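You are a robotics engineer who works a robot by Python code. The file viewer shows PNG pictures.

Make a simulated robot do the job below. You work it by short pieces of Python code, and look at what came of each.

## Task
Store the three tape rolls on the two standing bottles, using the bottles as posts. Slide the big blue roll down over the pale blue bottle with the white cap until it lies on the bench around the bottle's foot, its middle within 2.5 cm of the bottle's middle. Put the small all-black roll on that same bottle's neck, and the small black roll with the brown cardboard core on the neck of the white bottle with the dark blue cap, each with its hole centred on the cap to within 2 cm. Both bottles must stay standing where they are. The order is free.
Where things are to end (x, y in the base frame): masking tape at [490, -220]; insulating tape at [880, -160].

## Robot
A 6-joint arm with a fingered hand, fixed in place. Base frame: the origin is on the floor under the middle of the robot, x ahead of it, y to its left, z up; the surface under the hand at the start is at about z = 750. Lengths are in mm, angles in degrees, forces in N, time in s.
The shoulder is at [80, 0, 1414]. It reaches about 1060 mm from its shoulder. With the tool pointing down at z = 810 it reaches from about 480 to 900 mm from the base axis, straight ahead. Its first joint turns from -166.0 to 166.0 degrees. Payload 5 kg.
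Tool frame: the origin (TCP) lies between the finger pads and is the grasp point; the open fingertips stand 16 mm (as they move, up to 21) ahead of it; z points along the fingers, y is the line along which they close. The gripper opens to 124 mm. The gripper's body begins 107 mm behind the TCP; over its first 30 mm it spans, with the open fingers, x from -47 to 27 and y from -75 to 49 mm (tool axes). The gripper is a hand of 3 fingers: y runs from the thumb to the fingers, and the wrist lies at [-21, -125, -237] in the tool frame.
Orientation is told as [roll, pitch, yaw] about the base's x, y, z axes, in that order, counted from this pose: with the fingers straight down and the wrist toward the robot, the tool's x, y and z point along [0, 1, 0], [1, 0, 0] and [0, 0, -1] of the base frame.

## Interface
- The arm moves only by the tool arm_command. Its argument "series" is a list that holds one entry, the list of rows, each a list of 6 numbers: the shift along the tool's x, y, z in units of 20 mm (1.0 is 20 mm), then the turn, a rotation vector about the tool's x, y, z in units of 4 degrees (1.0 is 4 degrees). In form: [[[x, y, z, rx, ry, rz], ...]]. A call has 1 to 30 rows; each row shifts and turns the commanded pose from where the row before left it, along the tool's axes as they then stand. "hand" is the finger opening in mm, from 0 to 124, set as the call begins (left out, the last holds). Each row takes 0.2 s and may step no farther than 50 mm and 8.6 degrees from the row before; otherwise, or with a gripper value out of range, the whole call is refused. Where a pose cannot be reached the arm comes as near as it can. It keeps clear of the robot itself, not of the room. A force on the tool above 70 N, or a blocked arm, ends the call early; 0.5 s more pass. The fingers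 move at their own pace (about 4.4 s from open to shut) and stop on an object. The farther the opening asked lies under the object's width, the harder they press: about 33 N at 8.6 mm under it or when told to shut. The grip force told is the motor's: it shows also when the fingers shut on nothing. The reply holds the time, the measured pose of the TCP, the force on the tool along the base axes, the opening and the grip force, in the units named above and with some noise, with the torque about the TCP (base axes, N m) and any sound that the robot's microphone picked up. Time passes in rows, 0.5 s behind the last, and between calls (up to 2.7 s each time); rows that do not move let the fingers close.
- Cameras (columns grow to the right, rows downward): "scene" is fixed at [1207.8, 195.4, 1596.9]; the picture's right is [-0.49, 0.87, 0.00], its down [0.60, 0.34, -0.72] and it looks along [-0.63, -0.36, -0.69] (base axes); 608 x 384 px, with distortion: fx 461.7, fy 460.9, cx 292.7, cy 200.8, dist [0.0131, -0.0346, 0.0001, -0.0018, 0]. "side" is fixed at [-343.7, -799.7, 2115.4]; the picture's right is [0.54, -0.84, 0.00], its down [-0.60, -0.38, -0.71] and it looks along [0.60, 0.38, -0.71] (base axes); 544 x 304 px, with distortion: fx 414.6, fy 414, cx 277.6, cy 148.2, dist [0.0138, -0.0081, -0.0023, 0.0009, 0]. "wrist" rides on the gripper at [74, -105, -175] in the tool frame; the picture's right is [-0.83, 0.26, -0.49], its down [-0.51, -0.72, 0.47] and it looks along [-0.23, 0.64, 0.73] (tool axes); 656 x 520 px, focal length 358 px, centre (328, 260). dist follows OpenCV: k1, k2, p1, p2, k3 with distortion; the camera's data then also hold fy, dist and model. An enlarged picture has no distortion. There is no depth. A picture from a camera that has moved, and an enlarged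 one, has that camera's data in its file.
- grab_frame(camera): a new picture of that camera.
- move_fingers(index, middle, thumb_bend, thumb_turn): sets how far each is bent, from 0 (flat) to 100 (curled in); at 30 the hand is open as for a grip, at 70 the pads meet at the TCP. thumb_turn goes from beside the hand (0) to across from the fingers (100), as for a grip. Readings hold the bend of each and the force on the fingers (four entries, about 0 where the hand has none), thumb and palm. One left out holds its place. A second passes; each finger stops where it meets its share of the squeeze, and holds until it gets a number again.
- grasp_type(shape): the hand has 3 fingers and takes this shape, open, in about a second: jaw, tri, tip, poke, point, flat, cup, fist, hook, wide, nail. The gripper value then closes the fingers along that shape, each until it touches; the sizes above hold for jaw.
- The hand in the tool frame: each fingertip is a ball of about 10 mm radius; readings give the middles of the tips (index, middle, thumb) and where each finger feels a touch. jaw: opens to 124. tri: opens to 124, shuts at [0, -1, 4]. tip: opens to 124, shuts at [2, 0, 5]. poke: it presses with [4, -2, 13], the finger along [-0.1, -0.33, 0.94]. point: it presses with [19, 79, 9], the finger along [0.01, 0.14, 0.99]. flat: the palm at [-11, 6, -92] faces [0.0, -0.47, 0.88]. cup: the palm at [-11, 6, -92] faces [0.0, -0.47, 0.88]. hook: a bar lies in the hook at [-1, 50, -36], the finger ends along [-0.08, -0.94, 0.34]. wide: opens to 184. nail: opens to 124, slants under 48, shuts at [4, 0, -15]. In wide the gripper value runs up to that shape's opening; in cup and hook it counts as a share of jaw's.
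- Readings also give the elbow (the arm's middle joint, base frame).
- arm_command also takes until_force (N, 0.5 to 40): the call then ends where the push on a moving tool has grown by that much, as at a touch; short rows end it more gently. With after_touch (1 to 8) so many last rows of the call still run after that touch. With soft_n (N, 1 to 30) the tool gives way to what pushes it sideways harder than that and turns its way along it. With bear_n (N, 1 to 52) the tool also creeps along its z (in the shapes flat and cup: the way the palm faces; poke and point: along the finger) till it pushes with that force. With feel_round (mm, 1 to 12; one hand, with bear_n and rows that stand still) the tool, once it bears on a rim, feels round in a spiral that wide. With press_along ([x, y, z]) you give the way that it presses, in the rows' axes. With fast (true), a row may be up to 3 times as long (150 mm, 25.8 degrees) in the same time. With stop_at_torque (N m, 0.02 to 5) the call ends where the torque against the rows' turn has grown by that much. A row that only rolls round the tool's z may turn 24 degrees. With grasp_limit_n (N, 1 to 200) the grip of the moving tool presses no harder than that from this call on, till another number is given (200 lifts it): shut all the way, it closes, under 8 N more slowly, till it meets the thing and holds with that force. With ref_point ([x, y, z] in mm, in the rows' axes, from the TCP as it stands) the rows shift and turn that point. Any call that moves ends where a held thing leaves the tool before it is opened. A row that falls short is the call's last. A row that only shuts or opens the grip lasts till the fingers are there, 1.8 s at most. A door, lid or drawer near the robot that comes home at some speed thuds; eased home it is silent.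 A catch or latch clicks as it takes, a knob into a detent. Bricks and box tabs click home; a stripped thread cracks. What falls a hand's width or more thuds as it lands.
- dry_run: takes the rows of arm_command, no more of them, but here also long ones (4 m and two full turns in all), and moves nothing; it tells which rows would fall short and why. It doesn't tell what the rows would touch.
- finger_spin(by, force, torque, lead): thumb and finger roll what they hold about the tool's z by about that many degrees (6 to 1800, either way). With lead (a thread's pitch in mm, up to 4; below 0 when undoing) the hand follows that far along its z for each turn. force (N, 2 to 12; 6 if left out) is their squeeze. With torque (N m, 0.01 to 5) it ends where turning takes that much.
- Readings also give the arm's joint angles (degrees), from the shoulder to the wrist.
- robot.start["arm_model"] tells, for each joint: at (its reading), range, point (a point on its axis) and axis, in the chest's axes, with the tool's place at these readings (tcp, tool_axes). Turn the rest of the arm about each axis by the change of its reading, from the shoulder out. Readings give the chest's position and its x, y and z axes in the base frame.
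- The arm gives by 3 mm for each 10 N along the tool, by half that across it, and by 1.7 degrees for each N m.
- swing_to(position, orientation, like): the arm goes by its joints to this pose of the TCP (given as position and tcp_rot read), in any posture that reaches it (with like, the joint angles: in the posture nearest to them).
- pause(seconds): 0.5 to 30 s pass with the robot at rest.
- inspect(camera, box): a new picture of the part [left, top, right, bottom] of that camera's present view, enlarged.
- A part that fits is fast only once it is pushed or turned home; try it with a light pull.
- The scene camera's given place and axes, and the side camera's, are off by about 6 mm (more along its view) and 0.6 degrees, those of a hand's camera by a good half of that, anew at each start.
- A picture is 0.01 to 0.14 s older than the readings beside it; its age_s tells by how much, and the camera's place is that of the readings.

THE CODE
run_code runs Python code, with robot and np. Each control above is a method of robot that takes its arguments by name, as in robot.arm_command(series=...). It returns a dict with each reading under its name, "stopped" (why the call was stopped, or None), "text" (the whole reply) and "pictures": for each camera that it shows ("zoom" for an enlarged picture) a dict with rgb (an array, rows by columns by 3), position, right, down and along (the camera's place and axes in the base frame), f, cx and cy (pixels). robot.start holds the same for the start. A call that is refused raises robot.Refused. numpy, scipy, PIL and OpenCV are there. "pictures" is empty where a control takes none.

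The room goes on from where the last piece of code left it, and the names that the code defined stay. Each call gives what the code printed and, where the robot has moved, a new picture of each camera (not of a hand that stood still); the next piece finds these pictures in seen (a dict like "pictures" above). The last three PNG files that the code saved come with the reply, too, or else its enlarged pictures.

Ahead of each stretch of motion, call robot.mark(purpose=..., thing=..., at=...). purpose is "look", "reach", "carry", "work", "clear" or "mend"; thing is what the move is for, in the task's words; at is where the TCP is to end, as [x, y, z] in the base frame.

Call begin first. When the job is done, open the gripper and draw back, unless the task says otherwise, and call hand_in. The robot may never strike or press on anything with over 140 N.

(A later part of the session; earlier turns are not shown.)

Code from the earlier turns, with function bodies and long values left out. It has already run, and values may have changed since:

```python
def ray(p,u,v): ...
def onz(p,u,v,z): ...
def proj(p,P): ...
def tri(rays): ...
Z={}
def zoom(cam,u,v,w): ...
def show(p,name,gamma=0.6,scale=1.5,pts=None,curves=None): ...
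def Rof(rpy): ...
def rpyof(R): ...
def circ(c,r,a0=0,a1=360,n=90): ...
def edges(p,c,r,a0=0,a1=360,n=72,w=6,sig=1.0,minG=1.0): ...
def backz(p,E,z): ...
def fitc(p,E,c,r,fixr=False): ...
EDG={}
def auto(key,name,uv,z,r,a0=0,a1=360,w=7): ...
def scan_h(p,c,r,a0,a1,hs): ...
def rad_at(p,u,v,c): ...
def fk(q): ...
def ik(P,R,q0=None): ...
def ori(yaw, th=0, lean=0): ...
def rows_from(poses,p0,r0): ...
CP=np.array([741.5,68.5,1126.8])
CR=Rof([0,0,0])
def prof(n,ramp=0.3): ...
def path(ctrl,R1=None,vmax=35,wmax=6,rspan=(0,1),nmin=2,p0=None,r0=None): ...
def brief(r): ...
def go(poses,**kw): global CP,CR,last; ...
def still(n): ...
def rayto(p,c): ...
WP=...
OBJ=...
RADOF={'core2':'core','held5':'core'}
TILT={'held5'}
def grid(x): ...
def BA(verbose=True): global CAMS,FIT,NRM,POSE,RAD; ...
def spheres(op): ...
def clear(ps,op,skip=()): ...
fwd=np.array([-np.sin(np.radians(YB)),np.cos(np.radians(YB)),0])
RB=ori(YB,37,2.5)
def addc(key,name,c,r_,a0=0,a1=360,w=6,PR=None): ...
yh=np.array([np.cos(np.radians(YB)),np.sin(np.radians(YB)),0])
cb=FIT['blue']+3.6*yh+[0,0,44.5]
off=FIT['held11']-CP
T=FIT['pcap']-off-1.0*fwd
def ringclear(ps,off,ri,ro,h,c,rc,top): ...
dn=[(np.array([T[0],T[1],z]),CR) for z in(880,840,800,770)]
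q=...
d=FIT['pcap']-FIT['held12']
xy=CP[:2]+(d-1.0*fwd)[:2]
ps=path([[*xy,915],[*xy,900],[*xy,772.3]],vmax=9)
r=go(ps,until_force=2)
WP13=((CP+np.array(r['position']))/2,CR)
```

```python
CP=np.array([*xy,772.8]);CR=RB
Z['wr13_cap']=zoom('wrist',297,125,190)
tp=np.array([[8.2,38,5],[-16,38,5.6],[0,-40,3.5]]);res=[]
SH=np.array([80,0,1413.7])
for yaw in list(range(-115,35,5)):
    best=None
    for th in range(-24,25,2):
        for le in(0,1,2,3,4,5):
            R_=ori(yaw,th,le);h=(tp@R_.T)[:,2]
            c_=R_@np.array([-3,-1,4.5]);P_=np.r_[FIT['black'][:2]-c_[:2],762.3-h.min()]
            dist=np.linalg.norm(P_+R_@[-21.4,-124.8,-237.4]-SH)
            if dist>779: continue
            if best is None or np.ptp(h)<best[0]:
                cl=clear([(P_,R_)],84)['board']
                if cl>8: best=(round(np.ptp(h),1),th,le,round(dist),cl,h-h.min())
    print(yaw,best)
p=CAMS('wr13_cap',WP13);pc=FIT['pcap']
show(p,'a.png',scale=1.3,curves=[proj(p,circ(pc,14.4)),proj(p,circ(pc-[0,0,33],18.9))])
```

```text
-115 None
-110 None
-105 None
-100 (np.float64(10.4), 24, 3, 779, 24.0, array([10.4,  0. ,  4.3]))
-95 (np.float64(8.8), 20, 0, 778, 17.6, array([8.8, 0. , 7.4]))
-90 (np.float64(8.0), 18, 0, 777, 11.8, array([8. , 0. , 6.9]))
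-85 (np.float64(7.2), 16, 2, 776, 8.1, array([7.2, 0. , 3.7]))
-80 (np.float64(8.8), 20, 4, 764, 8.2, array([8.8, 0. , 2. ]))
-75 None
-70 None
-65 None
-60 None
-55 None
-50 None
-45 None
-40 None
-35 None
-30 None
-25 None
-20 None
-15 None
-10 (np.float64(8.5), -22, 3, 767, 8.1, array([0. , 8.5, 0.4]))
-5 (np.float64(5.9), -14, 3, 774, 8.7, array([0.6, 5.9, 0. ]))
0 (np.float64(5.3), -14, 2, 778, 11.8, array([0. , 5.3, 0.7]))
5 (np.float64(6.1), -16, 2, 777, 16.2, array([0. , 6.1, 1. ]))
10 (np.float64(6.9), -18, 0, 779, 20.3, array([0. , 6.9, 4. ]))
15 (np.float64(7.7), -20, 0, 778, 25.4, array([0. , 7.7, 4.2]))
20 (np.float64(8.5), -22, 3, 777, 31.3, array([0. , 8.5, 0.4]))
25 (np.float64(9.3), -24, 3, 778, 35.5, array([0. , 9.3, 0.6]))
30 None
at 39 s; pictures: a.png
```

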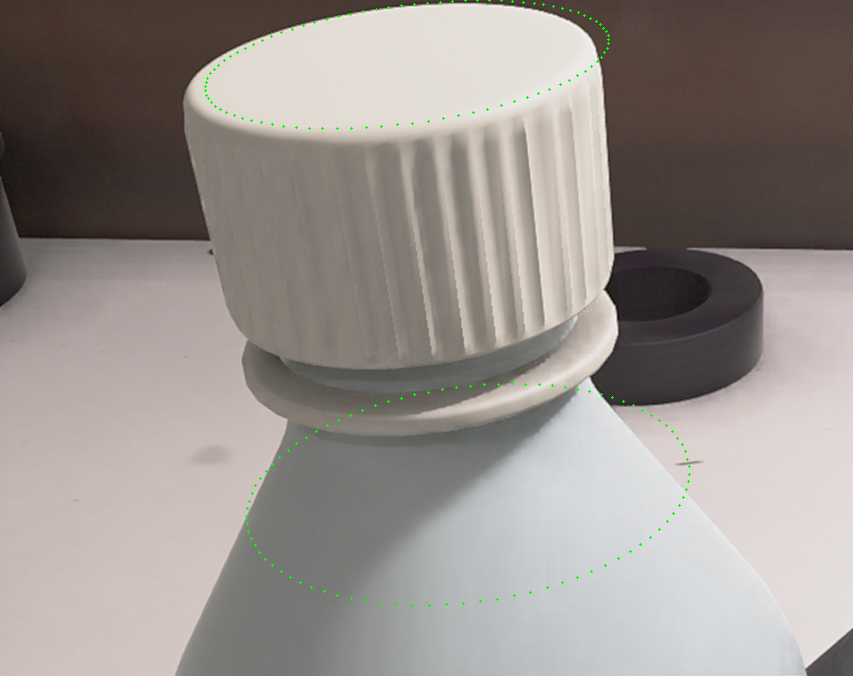

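```python
RK=ori(3,-16,2);h=(tp@RK.T)[:,2];cK=RK@np.array([-3.5,-1,4.5]);GK=np.r_[FIT['black'][:2]-cK[:2],762.3-h.min()];print(GK,h,clear([(GK,RK)],84))
away=np.array([-1,1,0])/2**.5;PK=GK+[0,0,50]+22*away
def binclear(ps,op):
    Sp=spheres(op);m=1e9
    for p,R in ps:
        W=p+Sp[:,:3]@R.T;a=np.maximum((W[:,0]+W[:,1]-125)/2**.5,(800-(W[:,0]-W[:,1]))/2**.5);b=W[:,2]-825
        m=min(m,(np.where((a>0)&(b>0),np.hypot(a,b),np.maximum(a,b))-Sp[:,3]).min())
    return m
ctrl=[CP+[0,0,90]-30*fwd,CP+[0,0,240]-60*fwd-20*yh,[640,-330,990],PK+[0,0,90]+25*away,PK]
fine=path(ctrl,RK,rspan=(0.22,0.88),vmax=8,wmax=2)
print([(round(p[2]),clear([(p,R)],120)['pale'],clear([(p,R)],88)['pale']) for p,R in fine[::4]])
psK=path(ctrl,RK,rspan=(0.22,0.88),vmax=35,wmax=7.5);print(len(psK),clear(fine,122),binclear(fine,124),clear(psK[4:],88));print(np.array([p for p,_ in psK]))
print(robot.dry_run(series=[rows_from(psK+[(GK,RK),(GK-[0,0,3]-3*away,RK)],CP,CR)])['text'])
q=np.array(last['joint angles'])
for p,R in psK[::2]+[(GK,RK)]:
    q,e=ik(p,R,q);pts=fk(q)[2];print(q,pts[3],pts[5],'lamp',round(np.linalg.norm(pts[5]-[420,-412,1225])))
```

```text
[ 763.5 -395.9  768. ] [-5.7  0.4 -4.8] {'white': 160.9, 'pale': 126.5, 'blue': 185.1, 'black': 7.1, 'jar': 138.0, 'bench': 2.2, 'board': 15.0, 'wall': 35.0}
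[(773, 8.1, 8.1), (779, 9.7, 9.7), (791, 15.4, 10.7), (810, 22.6, 10.9), (834, 28.7, 12.9), (862, 27.4, 12.5), (891, 24.0, 10.1), (917, 20.8, 9.8), (936, 6.7, 2.1), (948, 10.0, 16.8), (953, 28.3, 40.4), (951, 54.2, 67.6), (946, 82.7, 94.1), (936, 108.2, 119.0), (922, 132.4, 142.3), (905, 134.6, 134.6), (885, 127.4, 127.4), (864, 124.1, 124.1), (844, 123.2, 123.2), (829, 122.6, 122.6), (820, 122.2, 122.2)]
23 {'white': 148.1, 'pale': 5.6, 'blue': 148.5, 'black': 44.3, 'jar': 140.9, 'bench': 2.0, 'board': 27.4, 'wall': 47.4} 20.22496129635887 {'white': 151.6, 'pale': 1.9, 'blue': 176.0, 'black': 37.0, 'jar': 146.7, 'bench': 52.3, 'board': 36.0, 'wall': 56.0}
[[ 480.9 -219.   775.9]
 [ 478.8 -220.9  784.9]
 [ 475.6 -223.9  799.5]
 [ 472.2 -227.7  819.1]
 [ 470.  -232.6  842.7]
 [ 470.8 -238.9  868.9]
 [ 476.9 -247.   895.1]
 [ 489.5 -257.   918.3]
 [ 508.3 -268.5  936. ]
 [ 531.3 -280.5  947.1]
 [ 556.4 -292.6  952.2]
 [ 582.2 -304.2  952.4]
 [ 607.9 -315.5  948.4]
 [ 633.  -326.3  940.9]
 [ 657.1 -336.5  930.3]
 [ 679.9 -346.2  916.5]
 [ 700.7 -355.2  899.8]
 [ 718.3 -363.2  881.1]
 [ 731.4 -369.7  861.8]
 [ 740.1 -374.5  844.2]
 [ 745.  -377.8  830.1]
 [ 747.3 -379.7  821.1]
 [ 747.9 -380.3  818. ]]
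every row is in reach
fingertips at the last pose, as now bent (base frame): [[828.0, -389.0, 760.0], [827.0, -412.0, 766.0], [702.0, -403.0, 759.0]]
[ 50.8 -13.5   0.  101.3  42.7 -53.1  -9.4] [  43.    45.5 1001. ] [ 274.1 -238.5  947. ] lamp 359
[ 52.2 -13.8   0.  105.2  41.7 -56.7  -7.7] [  42.8   48.  1001.3] [ 268.9 -243.4  970.6] lamp 341
[ 54.  -13.5   0.  111.6  40.  -63.   -4.1] [  45.8   47.1 1001. ] [ 263.3 -252.1 1013.8] lamp 308
[ 54.2 -10.2   0.  117.3  37.5 -70.3   0.1] [ 59.6  28.3 998.3] [ 272.1 -266.5 1068.5] lamp 260
[ 50.7  -2.5   0.  118.2  32.6 -76.9  -1. ] [ 93.5 -16.5 997.4] [ 314.2 -286.5 1121.4] lamp 194
[ 45.7   6.4   0.  113.1  27.2 -79.6  -7.5] [ 139.8  -61.3 1005.8] [ 377.1 -304.5 1152.4] lamp 137
[ 40.9  14.2   0.  104.4  21.9 -78.5 -17.7] [ 185.9  -91.7 1021.2] [ 444.6 -315.8 1162.2] lamp 117
[ 36.9  20.6   0.   93.5  17.2 -74.2 -28.7] [ 226.5 -109.9 1039.3] [ 508.  -321.2 1153.7] lamp 145
[ 34.   26.    0.   81.   13.7 -67.1 -38.2] [ 260.3 -121.6 1058.2] [ 561.6 -324.9 1128.1] lamp 192
[ 32.7  30.4   0.   68.2  12.7 -58.7 -43.5] [ 285.3 -131.9 1075.8] [ 596.4 -331.8 1091.4] lamp 235
[ 32.7  33.3   0.   58.4  13.8 -52.  -45.4] [ 299.4 -140.7 1088.4] [ 610.  -340.  1059.7] lamp 262
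[ 32.7  34.2   0.   54.9  14.3 -49.5 -46.3] [ 303.9 -143.9 1092.9] [ 612.9 -342.5 1047.6] lamp 271
[ 33.1  43.1   0.   30.8  19.6 -35.  -53.5] [ 341.6 -170.8 1137.8] [ 628.4 -358.1  997.6] lamp 313
at 39 s; pictures: scene, wrist, side
```

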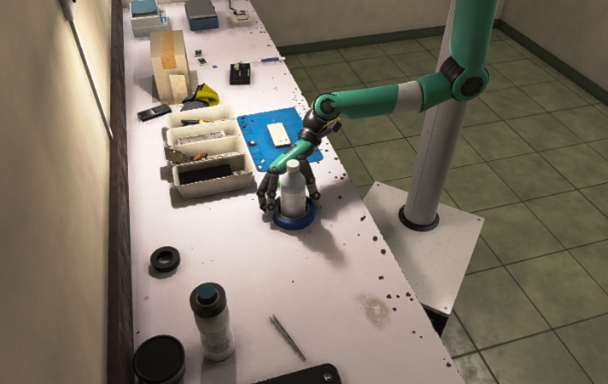

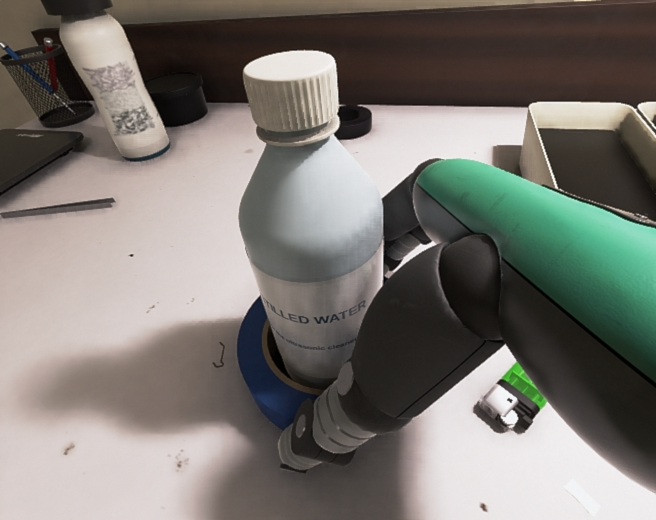

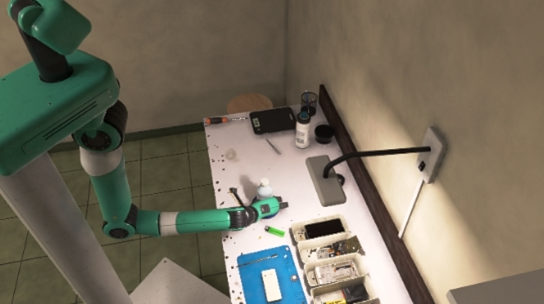

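```python
UP=np.array([CP[0],CP[1],968])+8*yh;RU=ori(-38,22,2.5)
ctrl=[CP+[0,0,60]-20*fwd,CP+[0,0,150]-20*fwd,UP]
fine=path(ctrl,RU,rspan=(0.5,1),vmax=8,wmax=2)
print([(round(p[2]),clear([(p,R)],120)['pale']) for p,R in fine[::3]])
assert clear(fine,120)['pale']>7.5
robot.mark(purpose='clear',thing='big blue roll',at=[float(v) for v in UP])
r=go(still(1),hand=124)
assert r['opening']>119 and max(r['finger forces'])<1
r=go(path(ctrl,RU,rspan=(0.5,1),vmax=30,wmax=7))
Z['sc14']=zoom('scene',293,195,130);Z['si14']=zoom('side',262,198,80);Z['sc14_black']=zoom('scene',165,260,80)
for k,n in zip(('sc14_black','sc14','si14'),'abc'):
    p=CAMS(k);show(p,n+'.png',scale=1.3,curves=[proj(p,circ([*FIT['pcap'][:2],775],41.05)),proj(p,circ(FIT['pcap'],14.4)),proj(p,circ(FIT['black'],18.9))])
```

```text
[(773, 8.2), (782, 10.9), (800, 17.7), (823, 27.2), (847, 27.7), (871, 28.9), (895, 34.2), (918, 42.1), (941, 44.3), (959, 48.8), (967, 52.4)]
{'stopped': None, 'clock': 41.1, 'position': [482.5, -217.8, 773.2], 'tcp_rot': [36.7, -2.6, -44.8], 'ft_force': [-0.5, -0.7, -0.3], 'mean force': [0.14, 0.06, 0.31], 'ft_torque': [0.0, 0.03, -0.01], 'opening': 119.3, 'grip_force': 0.0, 'shape': 'jaw', 'bend': [31.0, 30.0, 32.0, 97.0], 'finger forces': [0.0, 0.0, 0.1, 0.0, 0.1, 0.0], 'fingertips': [[10.4, 70.7, 4.2], [-16.1, 71.9, 4.6], [0.1, -73.2, 1.5]], 'joint angles': [50.7, -13.4, 0.0, 100.9, 42.7, -52.8, -9.8], "joints allow a turn about the tool's z of": [120.0, -130.0]}
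  off target [0.9 0.4 0.4] [-0.3  0.1  0.2]
{'stopped': None, 'clock': 43.3, 'position': [485.7, -224.9, 967.5], 'tcp_rot': [21.8, -2.3, -37.8], 'ft_force': [-0.4, -0.4, 0.4], 'ft_torque': [-0.02, -0.01, -0.02], 'opening': 119.3, 'grip_force': 0.1, 'shape': 'jaw', 'bend': [31.0, 30.0, 32.0, 97.0], 'finger forces': [0.0, 0.1, 0.1, 0.0, 0.0, 0.0], 'fingertips': [[10.4, 70.7, 4.2], [-16.1, 71.9, 4.6], [0.1, -73.2, 1.5]], 'joint angles': [44.2, -5.0, 0.0, 129.9, 21.4, -85.6, 6.7], "joints allow a turn about the tool's z of": [60.0, -90.0]}
  off target [-1.5 -1.  -0.5] [-0.   0.3  0.2]
at 43 s; pictures: scene, wrist, side, a.png, b.png, c.png
```

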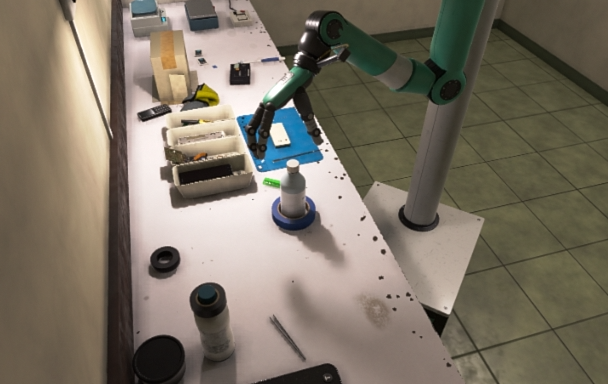

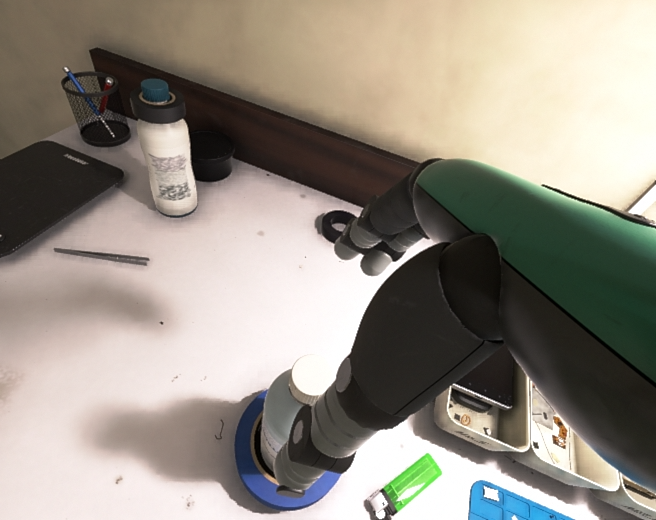

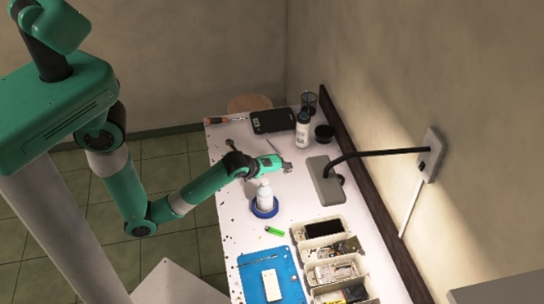

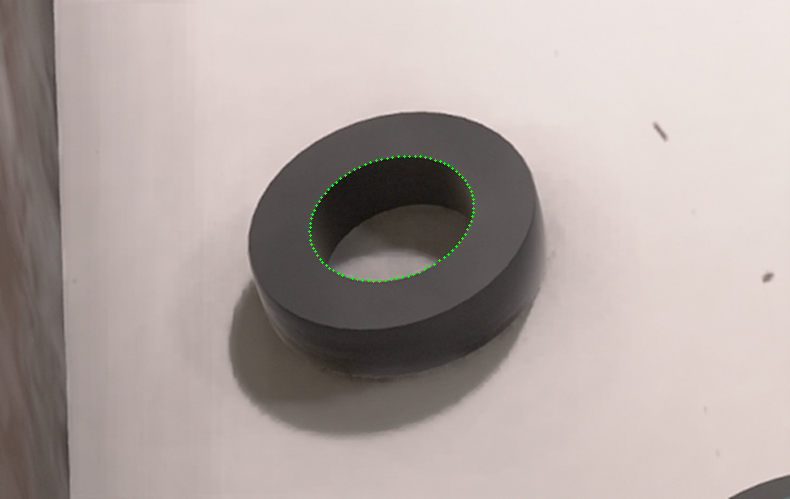

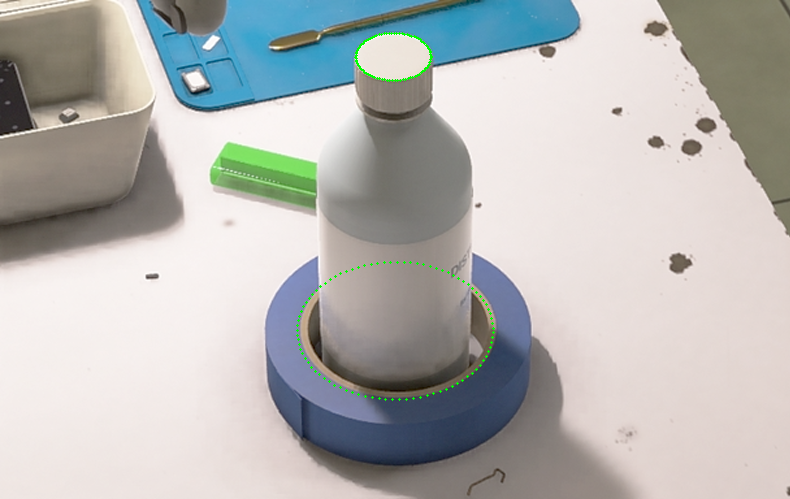

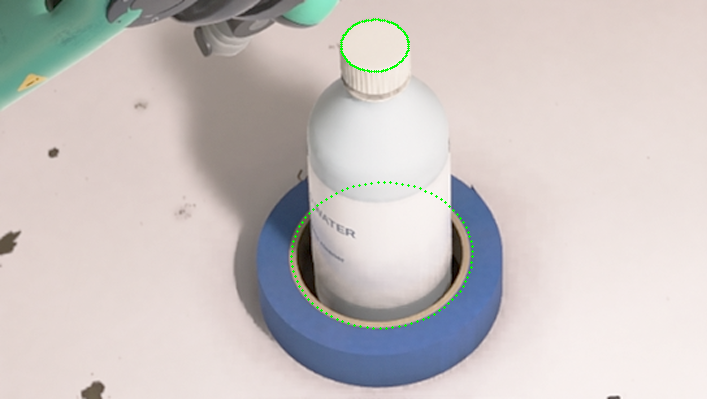

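```python
PK=GK+[0,0,42]+14*away
ctrl=[[600,-270,985],PK+[0,0,110]+40*away,PK]
fine=path(ctrl,RK,rspan=(0,0.85),vmax=8,wmax=2)
lamp=min(np.linalg.norm(p+R@[-21,-125,-237]-[410,-420,1230]) for p,R in fine)
cl=clear(fine,88);print(cl,clear(fine[:25],124),binclear(fine,124),lamp)
assert cl['pale']>22 and cl['board']>15 and lamp>130
robot.mark(purpose='reach',thing='small all-black roll',at=[float(v) for v in GK])
ps=path(ctrl,RK,rspan=(0,0.85),vmax=35,wmax=7.5);print(len(ps))
r=go(ps,hand=86)
Z['wr15']=zoom('wrist',315,350,170);WP['wr15']=((CP+np.array(r['position']))/2,CR)
Z['sc15']=zoom('scene',160,245,130)
for k,n in zip(('wr15','sc15'),'abc'):
    p=CAMS(k,WP['wr15']);show(p,n+'.png',scale=1.3,curves=[proj(p,circ(FIT['black'],18.9))],pts=proj(p,CP+np.array(r['fingertips'])@CR.T))
```

```text
{'white': 149.4, 'pale': 30.8, 'blue': 208.1, 'black': 30.3, 'jar': 143.7, 'bench': 44.3, 'board': 28.0, 'wall': 48.0} {'white': 200.0, 'pale': 26.8, 'blue': 220.0, 'black': 190.8, 'jar': 277.1, 'bench': 182.1, 'board': 196.1, 'wall': 187.5} 106.2131297592006 160.0937013886075
14
{'stopped': None, 'clock': 46.5, 'position': [752.6, -387.0, 809.9], 'tcp_rot': [-16.0, -1.8, 3.1], 'ft_force': [-0.3, 0.3, -0.2], 'ft_torque': [0.03, -0.02, -0.01], 'opening': 84.8, 'grip_force': 0.1, 'shape': 'jaw', 'bend': [43.0, 42.0, 43.0, 99.0], 'finger forces': [0.1, 0.1, 0.0, 0.1, 0.0, 0.0], 'fingertips': [[7.9, 51.3, 4.5], [-14.5, 53.1, 5.3], [0.1, -54.6, 4.2]], 'joint angles': [33.0, 36.1, 0.0, 50.5, 15.1, -47.1, -47.6], "joints allow a turn about the tool's z of": [90.0, -30.0]}
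  off target [-1.  -1.  -0.1] [-0.   0.2  0.1]
at 46 s; pictures: scene, wrist, side, a.png, b.png
```

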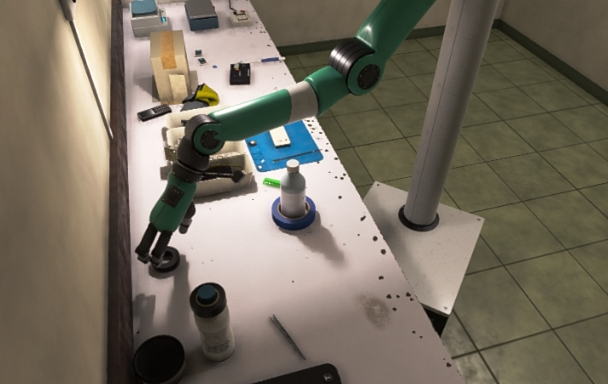

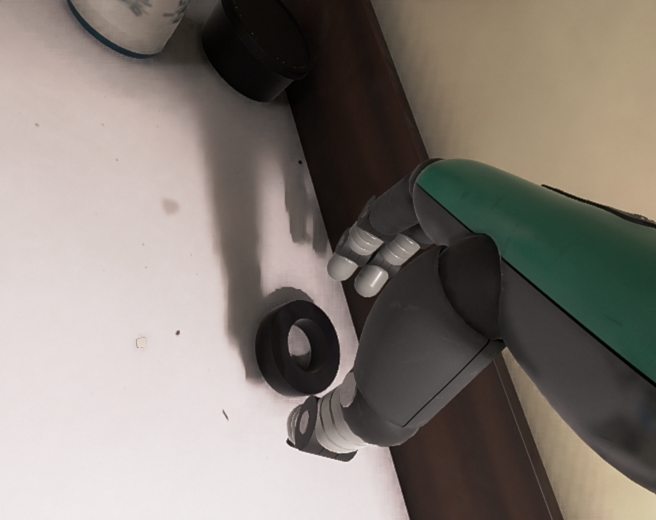

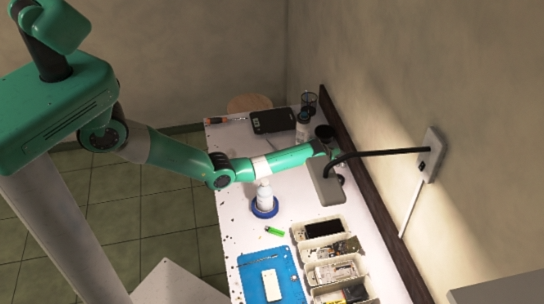

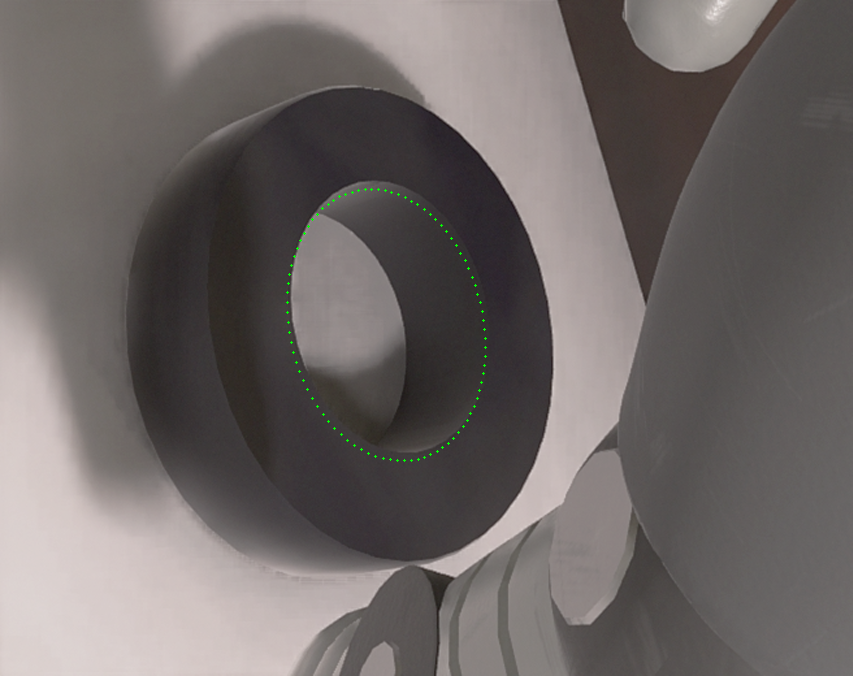

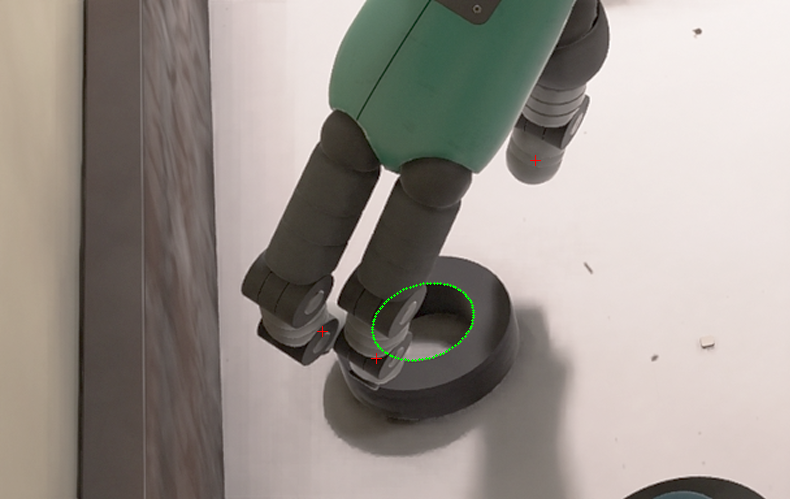

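```python
addc('wr15','black_i',FIT['black']+[1.2,0,0],18.9,w=4,PR=WP['wr15'])
ck=fitc(CAMS('wr15',WP['wr15']),EDG[('wr15','black_i')],FIT['black'],18.9)[0]
GK=np.r_[ck[:2]-cK[:2]-(WP['wr15'][0]-CP)[:2],767.6];print(GK)
ps=path([GK+[0,0,22],GK],vmax=6);print(clear(ps,85))
r=go(ps,until_force=2.5)
Z['wr16']=zoom('wrist',330,335,170);WP['wr16']=((CP+np.array(r['position']))/2,CR)
Z['sc16']=zoom('scene',160,250,130)
for k,n in zip(('wr16','sc16'),'abc'):
    p=CAMS(k,WP['wr16']);show(p,n+'.png',scale=1.3,curves=[proj(p,circ(FIT['black'],18.9))],pts=proj(p,CP+np.array(r['fingertips'])@CR.T))
```

```text
wr15 black_i [ 764.4 -400.6  768.1] D 38.1 67 rms 0.10
[ 765.5 -395.5  767.6]
{'white': 156.3, 'pale': 127.7, 'blue': 184.7, 'black': 5.6, 'jar': 136.1, 'bench': 1.8, 'board': 13.6, 'wall': 33.6}
{'stopped': None, 'clock': 49.0, 'position': [765.3, -396.1, 768.2], 'tcp_rot': [-16.1, -2.0, 3.0], 'ft_force': [-0.4, -0.4, 0.7], 'ft_torque': [-0.01, 0.05, 0.0], 'opening': 84.8, 'grip_force': 0.1, 'shape': 'jaw', 'bend': [43.0, 42.0, 43.0, 99.0], 'finger forces': [0.0, 0.1, 0.0, 0.0, 0.5, 0.0], 'fingertips': [[7.9, 51.3, 4.5], [-14.5, 53.1, 5.3], [0.1, -54.6, 4.2]], 'touch': [None, None, [5.3, -61.0, 14.9]], 'joint angles': [33.0, 43.5, 0.0, 30.1, 19.6, -34.7, -53.5], "joints allow a turn about the tool's z of": [60.0, 0.0]}
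  off target [-0.2 -0.6  0.6] [-0.1 -0.  -0. ]
at 49 s; pictures: scene, wrist, side, a.png, b.png
```

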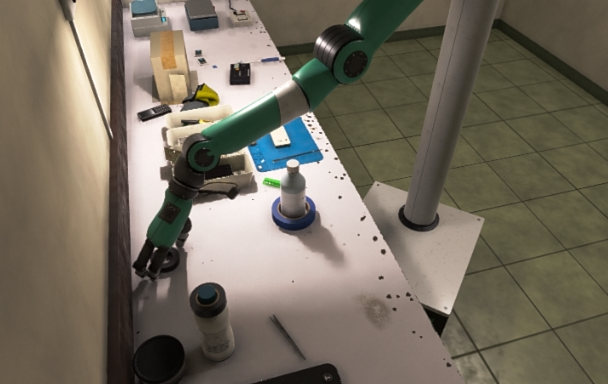

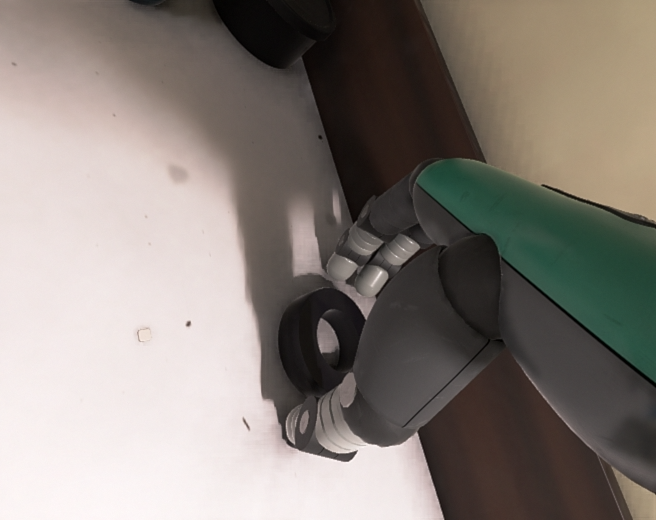

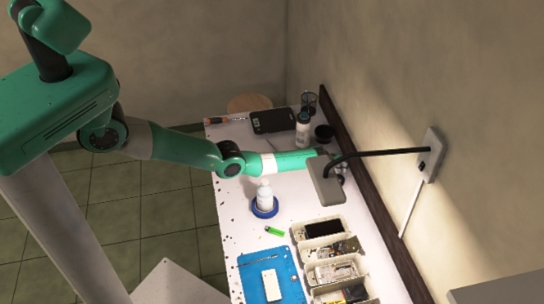

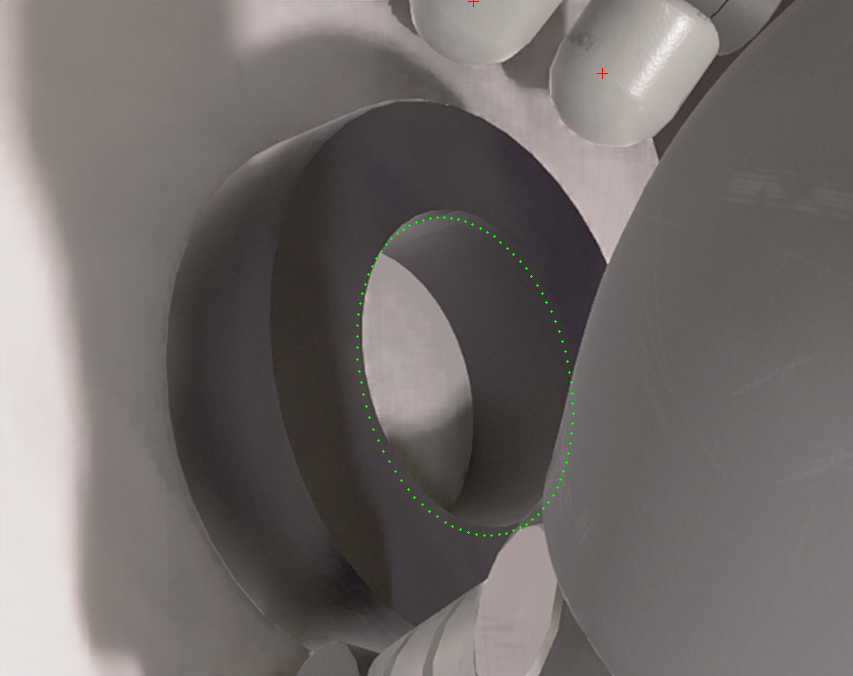

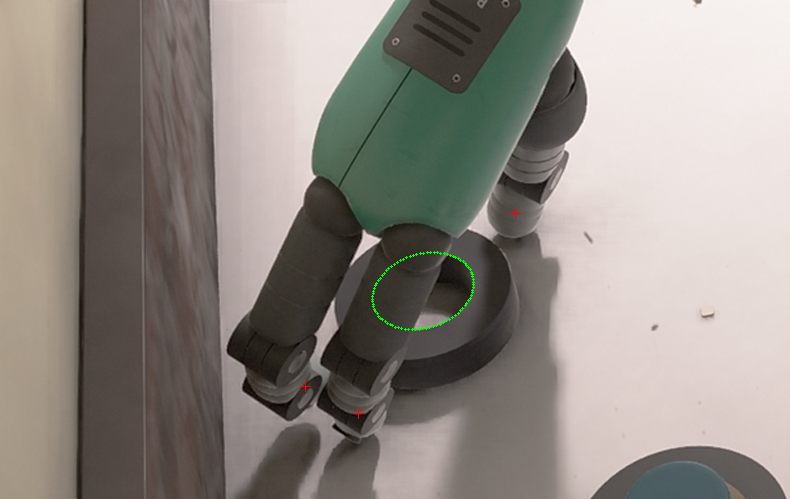

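```python
ps=path([CP+[0,0,0.4]]);ps+=[ps[-1]]*3
r=go(ps,hand=48,grasp_limit_n=14)
Z['wr17']=zoom('wrist',330,335,170);WP['wr17']=((CP+np.array(r['position']))/2,CR)
Z['sc17']=zoom('scene',160,250,130)
for k,n in zip(('wr17','sc17'),'abc'):
    p=CAMS(k,WP['wr17']);show(p,n+'.png',scale=1.3,curves=[proj(p,circ(FIT['black'],18.9))],pts=proj(p,CP+np.array(r['fingertips'])@CR.T))
print([None if t is None else CP+CR@np.array(t) for t in r.get('touch',[])])
```

```text
{'stopped': None, 'clock': 51.0, 'position': [765.4, -396.1, 768.7], 'tcp_rot': [-16.1, -2.0, 3.0], 'ft_force': [0.7, 0.0, 1.3], 'mean force': [0.58, 0.18, 1.25], 'ft_torque': [0.03, -0.01, -0.01], 'opening': 56.1, 'grip_force': 13.5, 'shape': 'jaw', 'bend': [52.0, 52.0, 51.0, 100.0], 'finger forces': [8.2, 5.4, 0.0, 0.1, 14.1, 0.0], 'fingertips': [[8.7, 36.7, 5.1], [-16.1, 37.6, 6.0], [-0.4, -41.5, 3.8]], 'touch': [[7.4, 30.9, 6.2], [-15.4, 31.1, 5.4], [-1.3, -33.6, 5.8]], 'joint angles': [33.0, 43.4, 0.0, 30.3, 19.6, -34.8, -53.4], "joints allow a turn about the tool's z of": [60.0, -10.0]}
  off target [-0.1 -0.6  0.7] [-0.1 -0.  -0. ]
[array([ 796.4, -388.4,  761.1]), array([ 797.5, -410.1,  768.1]), array([ 732.3, -400.1,  761.6])]
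at 51 s; pictures: scene, wrist, side, a.png, b.png
```

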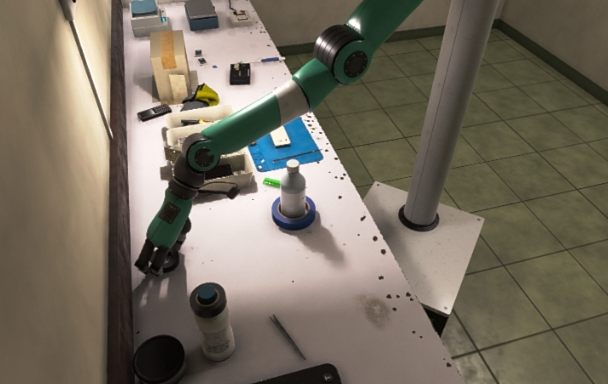

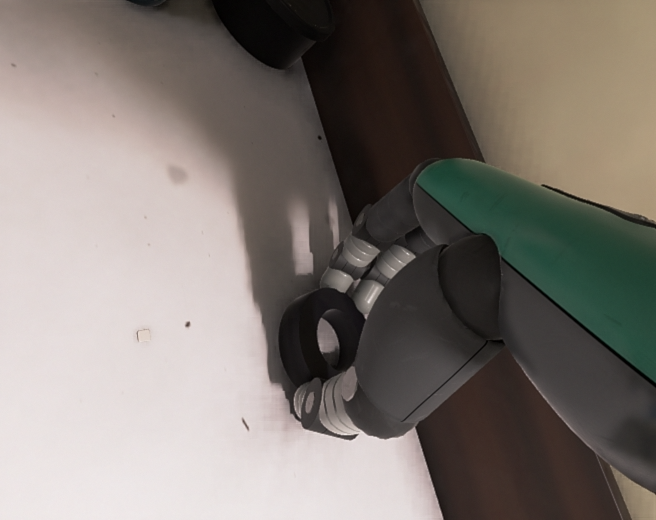

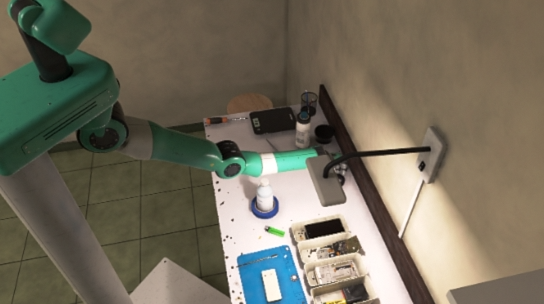

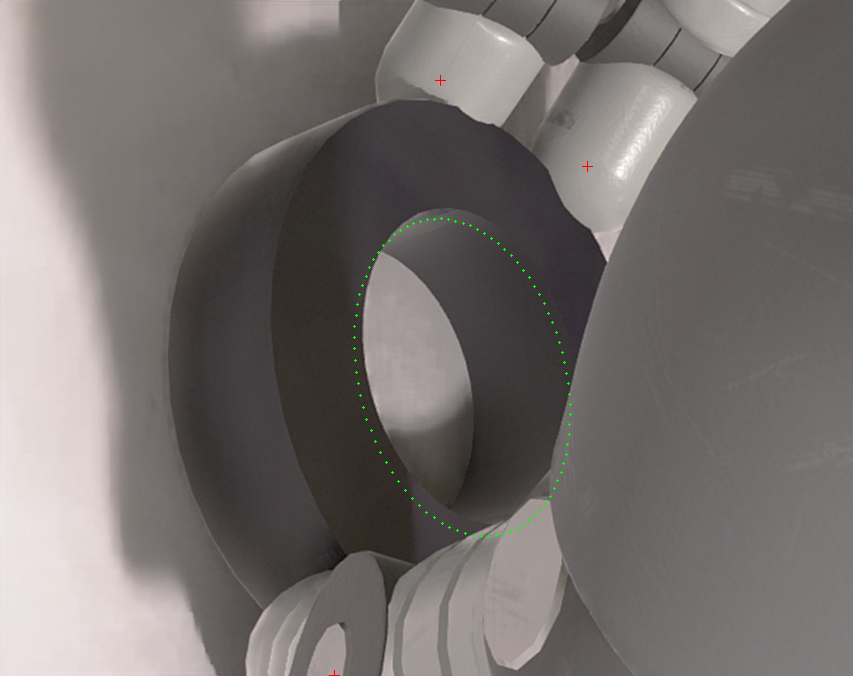

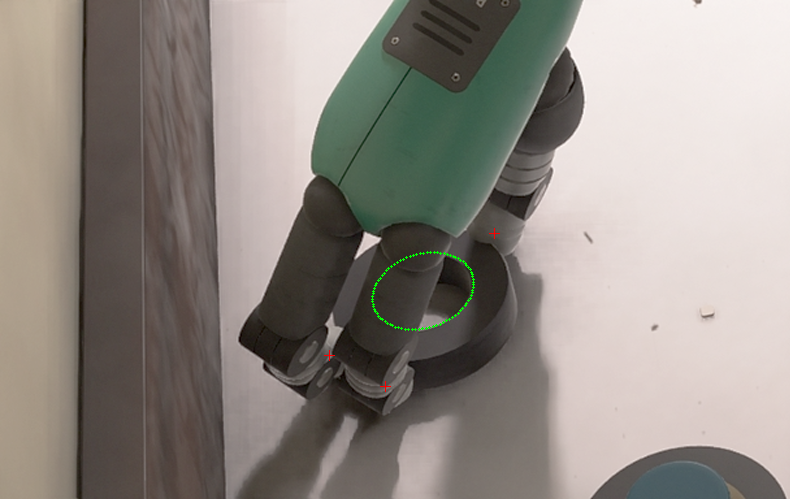

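```python
RN=ori(-22,-16,2);offK=RN@RK.T@np.array([-0.9,-5.1,0]);HN=np.r_[FIT['pcap'][:2]-offK[:2],964]
ctrl=[CP+[0,0,150]+25*away,HN+[45,-25,70],HN]
fine=path(ctrl,RN,rspan=(0.15,0.9),vmax=8,wmax=2)
lamp=min(np.linalg.norm(p+R@[-21,-125,-237]-[410,-420,1230]) for p,R in fine)
cl=clear(fine,58);rc=ringclear(fine,offK,0,33,18,FIT['pcap'],15,921.5);print(cl,lamp,rc,binclear(fine,58))
assert cl['pale']>20 and rc>20 and lamp>130 and cl['board']>12
robot.mark(purpose='carry',thing='small all-black roll',at=[float(HN[0]),float(HN[1]),906])
ps=path(ctrl,RN,rspan=(0.15,0.9),vmax=35);print(len(ps))
r=go(ps)
Z['wr18']=zoom('wrist',315,345,180);WP['wr18']=((CP+np.array(r['position']))/2,CR)
Z['sc18']=zoom('scene',293,159,70);Z['si18']=zoom('side',264,178,50)
for k,n in zip(('wr18','sc18','si18'),'abc'):
    p=CAMS(k,WP['wr18']);show(p,n+'.png',scale=1.3,curves=[proj(p,circ(CP+offK,18.9)),proj(p,circ(FIT['pcap'],14.4))])
```

```text
{'white': 154.3, 'pale': 34.0, 'blue': 185.1, 'black': -7.8, 'jar': 140.5, 'bench': 2.0, 'board': 18.6, 'wall': 38.6} 215.3517998325513 24.500000000000114 122.28945291258563
16
{'stopped': None, 'clock': 54.7, 'position': [488.0, -211.9, 963.8], 'tcp_rot': [-16.0, -1.9, -21.8], 'ft_force': [-0.1, 0.6, -0.9], 'ft_torque': [-0.02, -0.05, 0.02], 'opening': 55.8, 'grip_force': 14.0, 'shape': 'jaw', 'bend': [52.0, 52.0, 51.0, 100.0], 'finger forces': [7.7, 5.3, 0.1, 0.1, 13.6, 0.1], 'fingertips': [[8.7, 36.7, 5.1], [-16.1, 37.6, 6.0], [-0.4, -41.5, 3.8]], 'touch': [[6.3, 29.5, 5.4], [-15.5, 29.5, 5.8], [-1.0, -33.1, 4.4]], 'joint angles': [21.9, -3.9, 0.0, 132.2, -12.6, -88.3, -9.5], "joints allow a turn about the tool's z of": [80.0, -60.0]}
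  off target [ 0.1  0.5 -0.2] [0.  0.1 0.2]
at 55 s; pictures: scene, wrist, side, a.png, b.png, c.png
```

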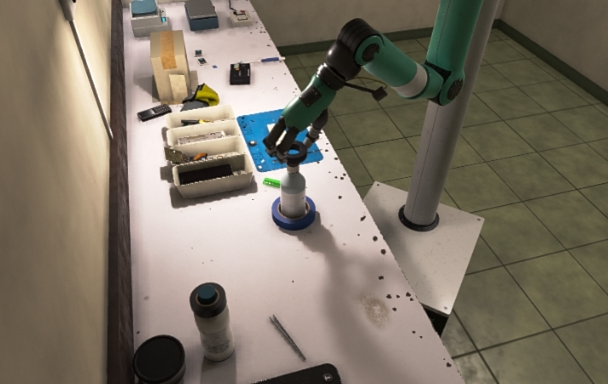

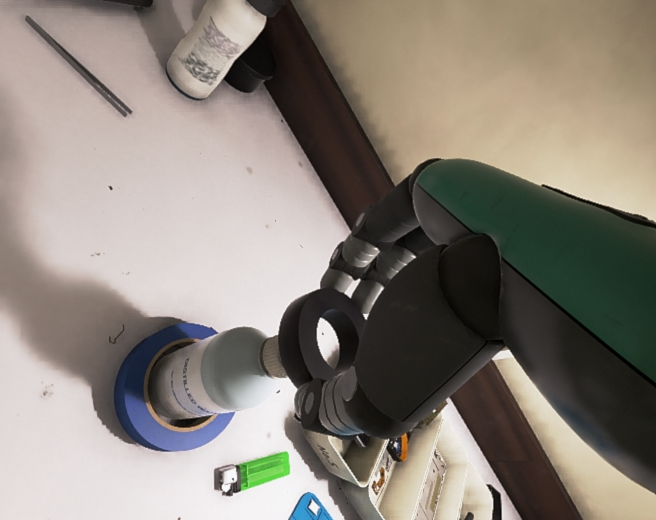

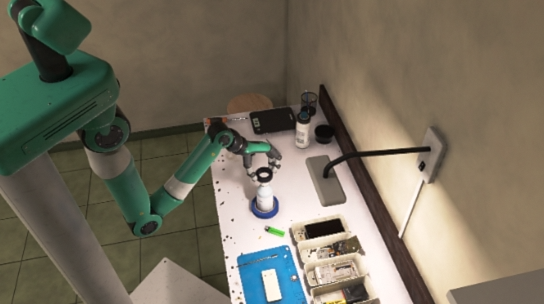

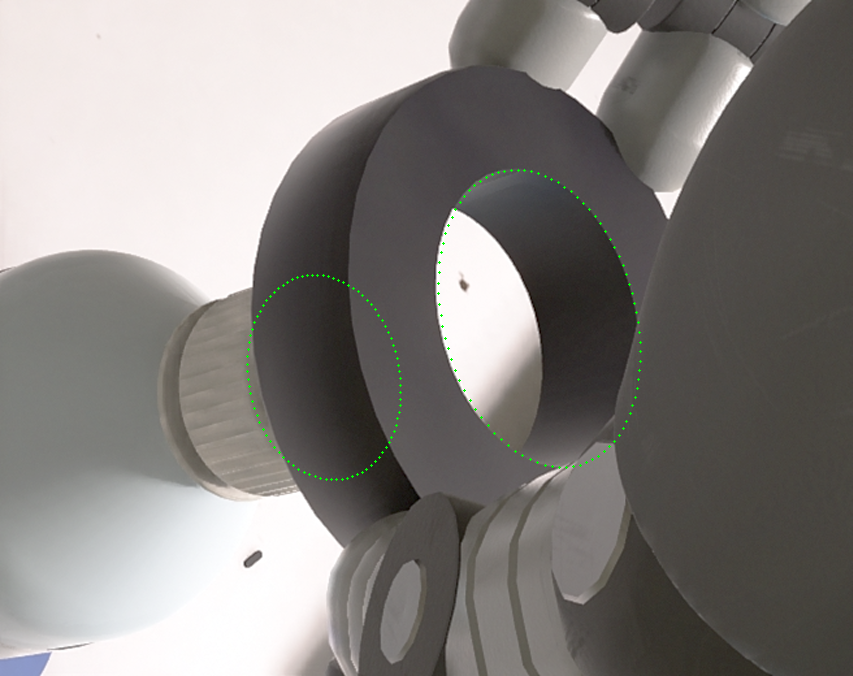

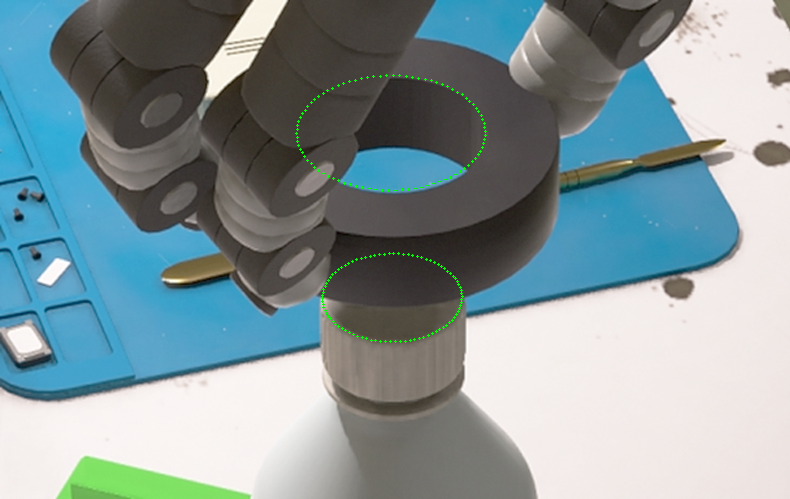

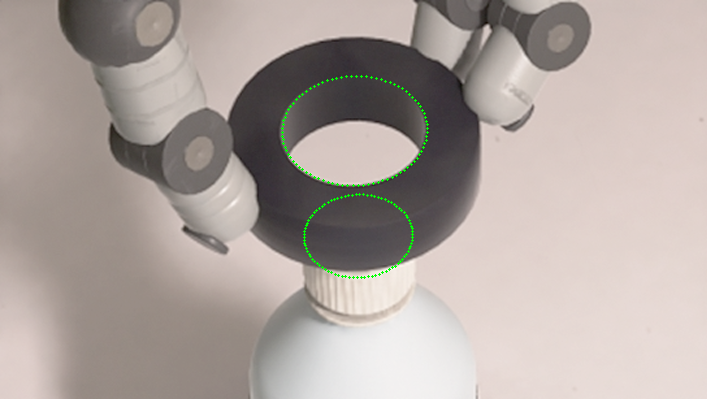

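```python
xy=CP[:2].copy()
r=go(path([[*xy,904.5]],vmax=5),until_force=2)
if r['stopped']: CP=np.array([*xy,r['position'][2]]);CR=RN
Z['wr19']=zoom('wrist',315,345,180);WP19=((CP+np.array(r['position']))/2,CR)
Z['sc19']=zoom('scene',293,168,70);Z['si19']=zoom('side',264,183,50)
for k,n in zip(('wr19','sc19','si19'),'abc'):
    p=CAMS(k,WP19);show(p,n+'.png',scale=1.3,curves=[proj(p,circ(CP+offK,18.9)),proj(p,circ(FIT['pcap'],14.4))])
```

```text
{'stopped': None, 'clock': 58.2, 'position': [487.2, -212.7, 904.3], 'tcp_rot': [-16.0, -1.9, -21.8], 'ft_force': [0.6, 0.3, -0.7], 'ft_torque': [0.0, 0.01, -0.03], 'opening': 56.0, 'grip_force': 14.1, 'shape': 'jaw', 'bend': [53.0, 52.0, 52.0, 100.0], 'finger forces': [9.4, 6.0, 0.0, 0.0, 14.4, 0.0], 'fingertips': [[7.9, 36.5, 5.0], [-16.3, 36.6, 4.9], [-1.6, -42.2, 2.9]], 'touch': [[5.5, 29.9, 6.6], [-14.8, 30.0, 5.1], [-1.0, -33.7, 4.1]], 'joint angles': [22.0, -8.1, 0.0, 126.2, -12.8, -78.3, -7.3], "joints allow a turn about the tool's z of": [90.0, -80.0]}
  off target [-0.7 -0.3 -0.2] [0.  0.1 0.2]
at 58 s; pictures: scene, wrist, side, a.png, b.png, c.png
```

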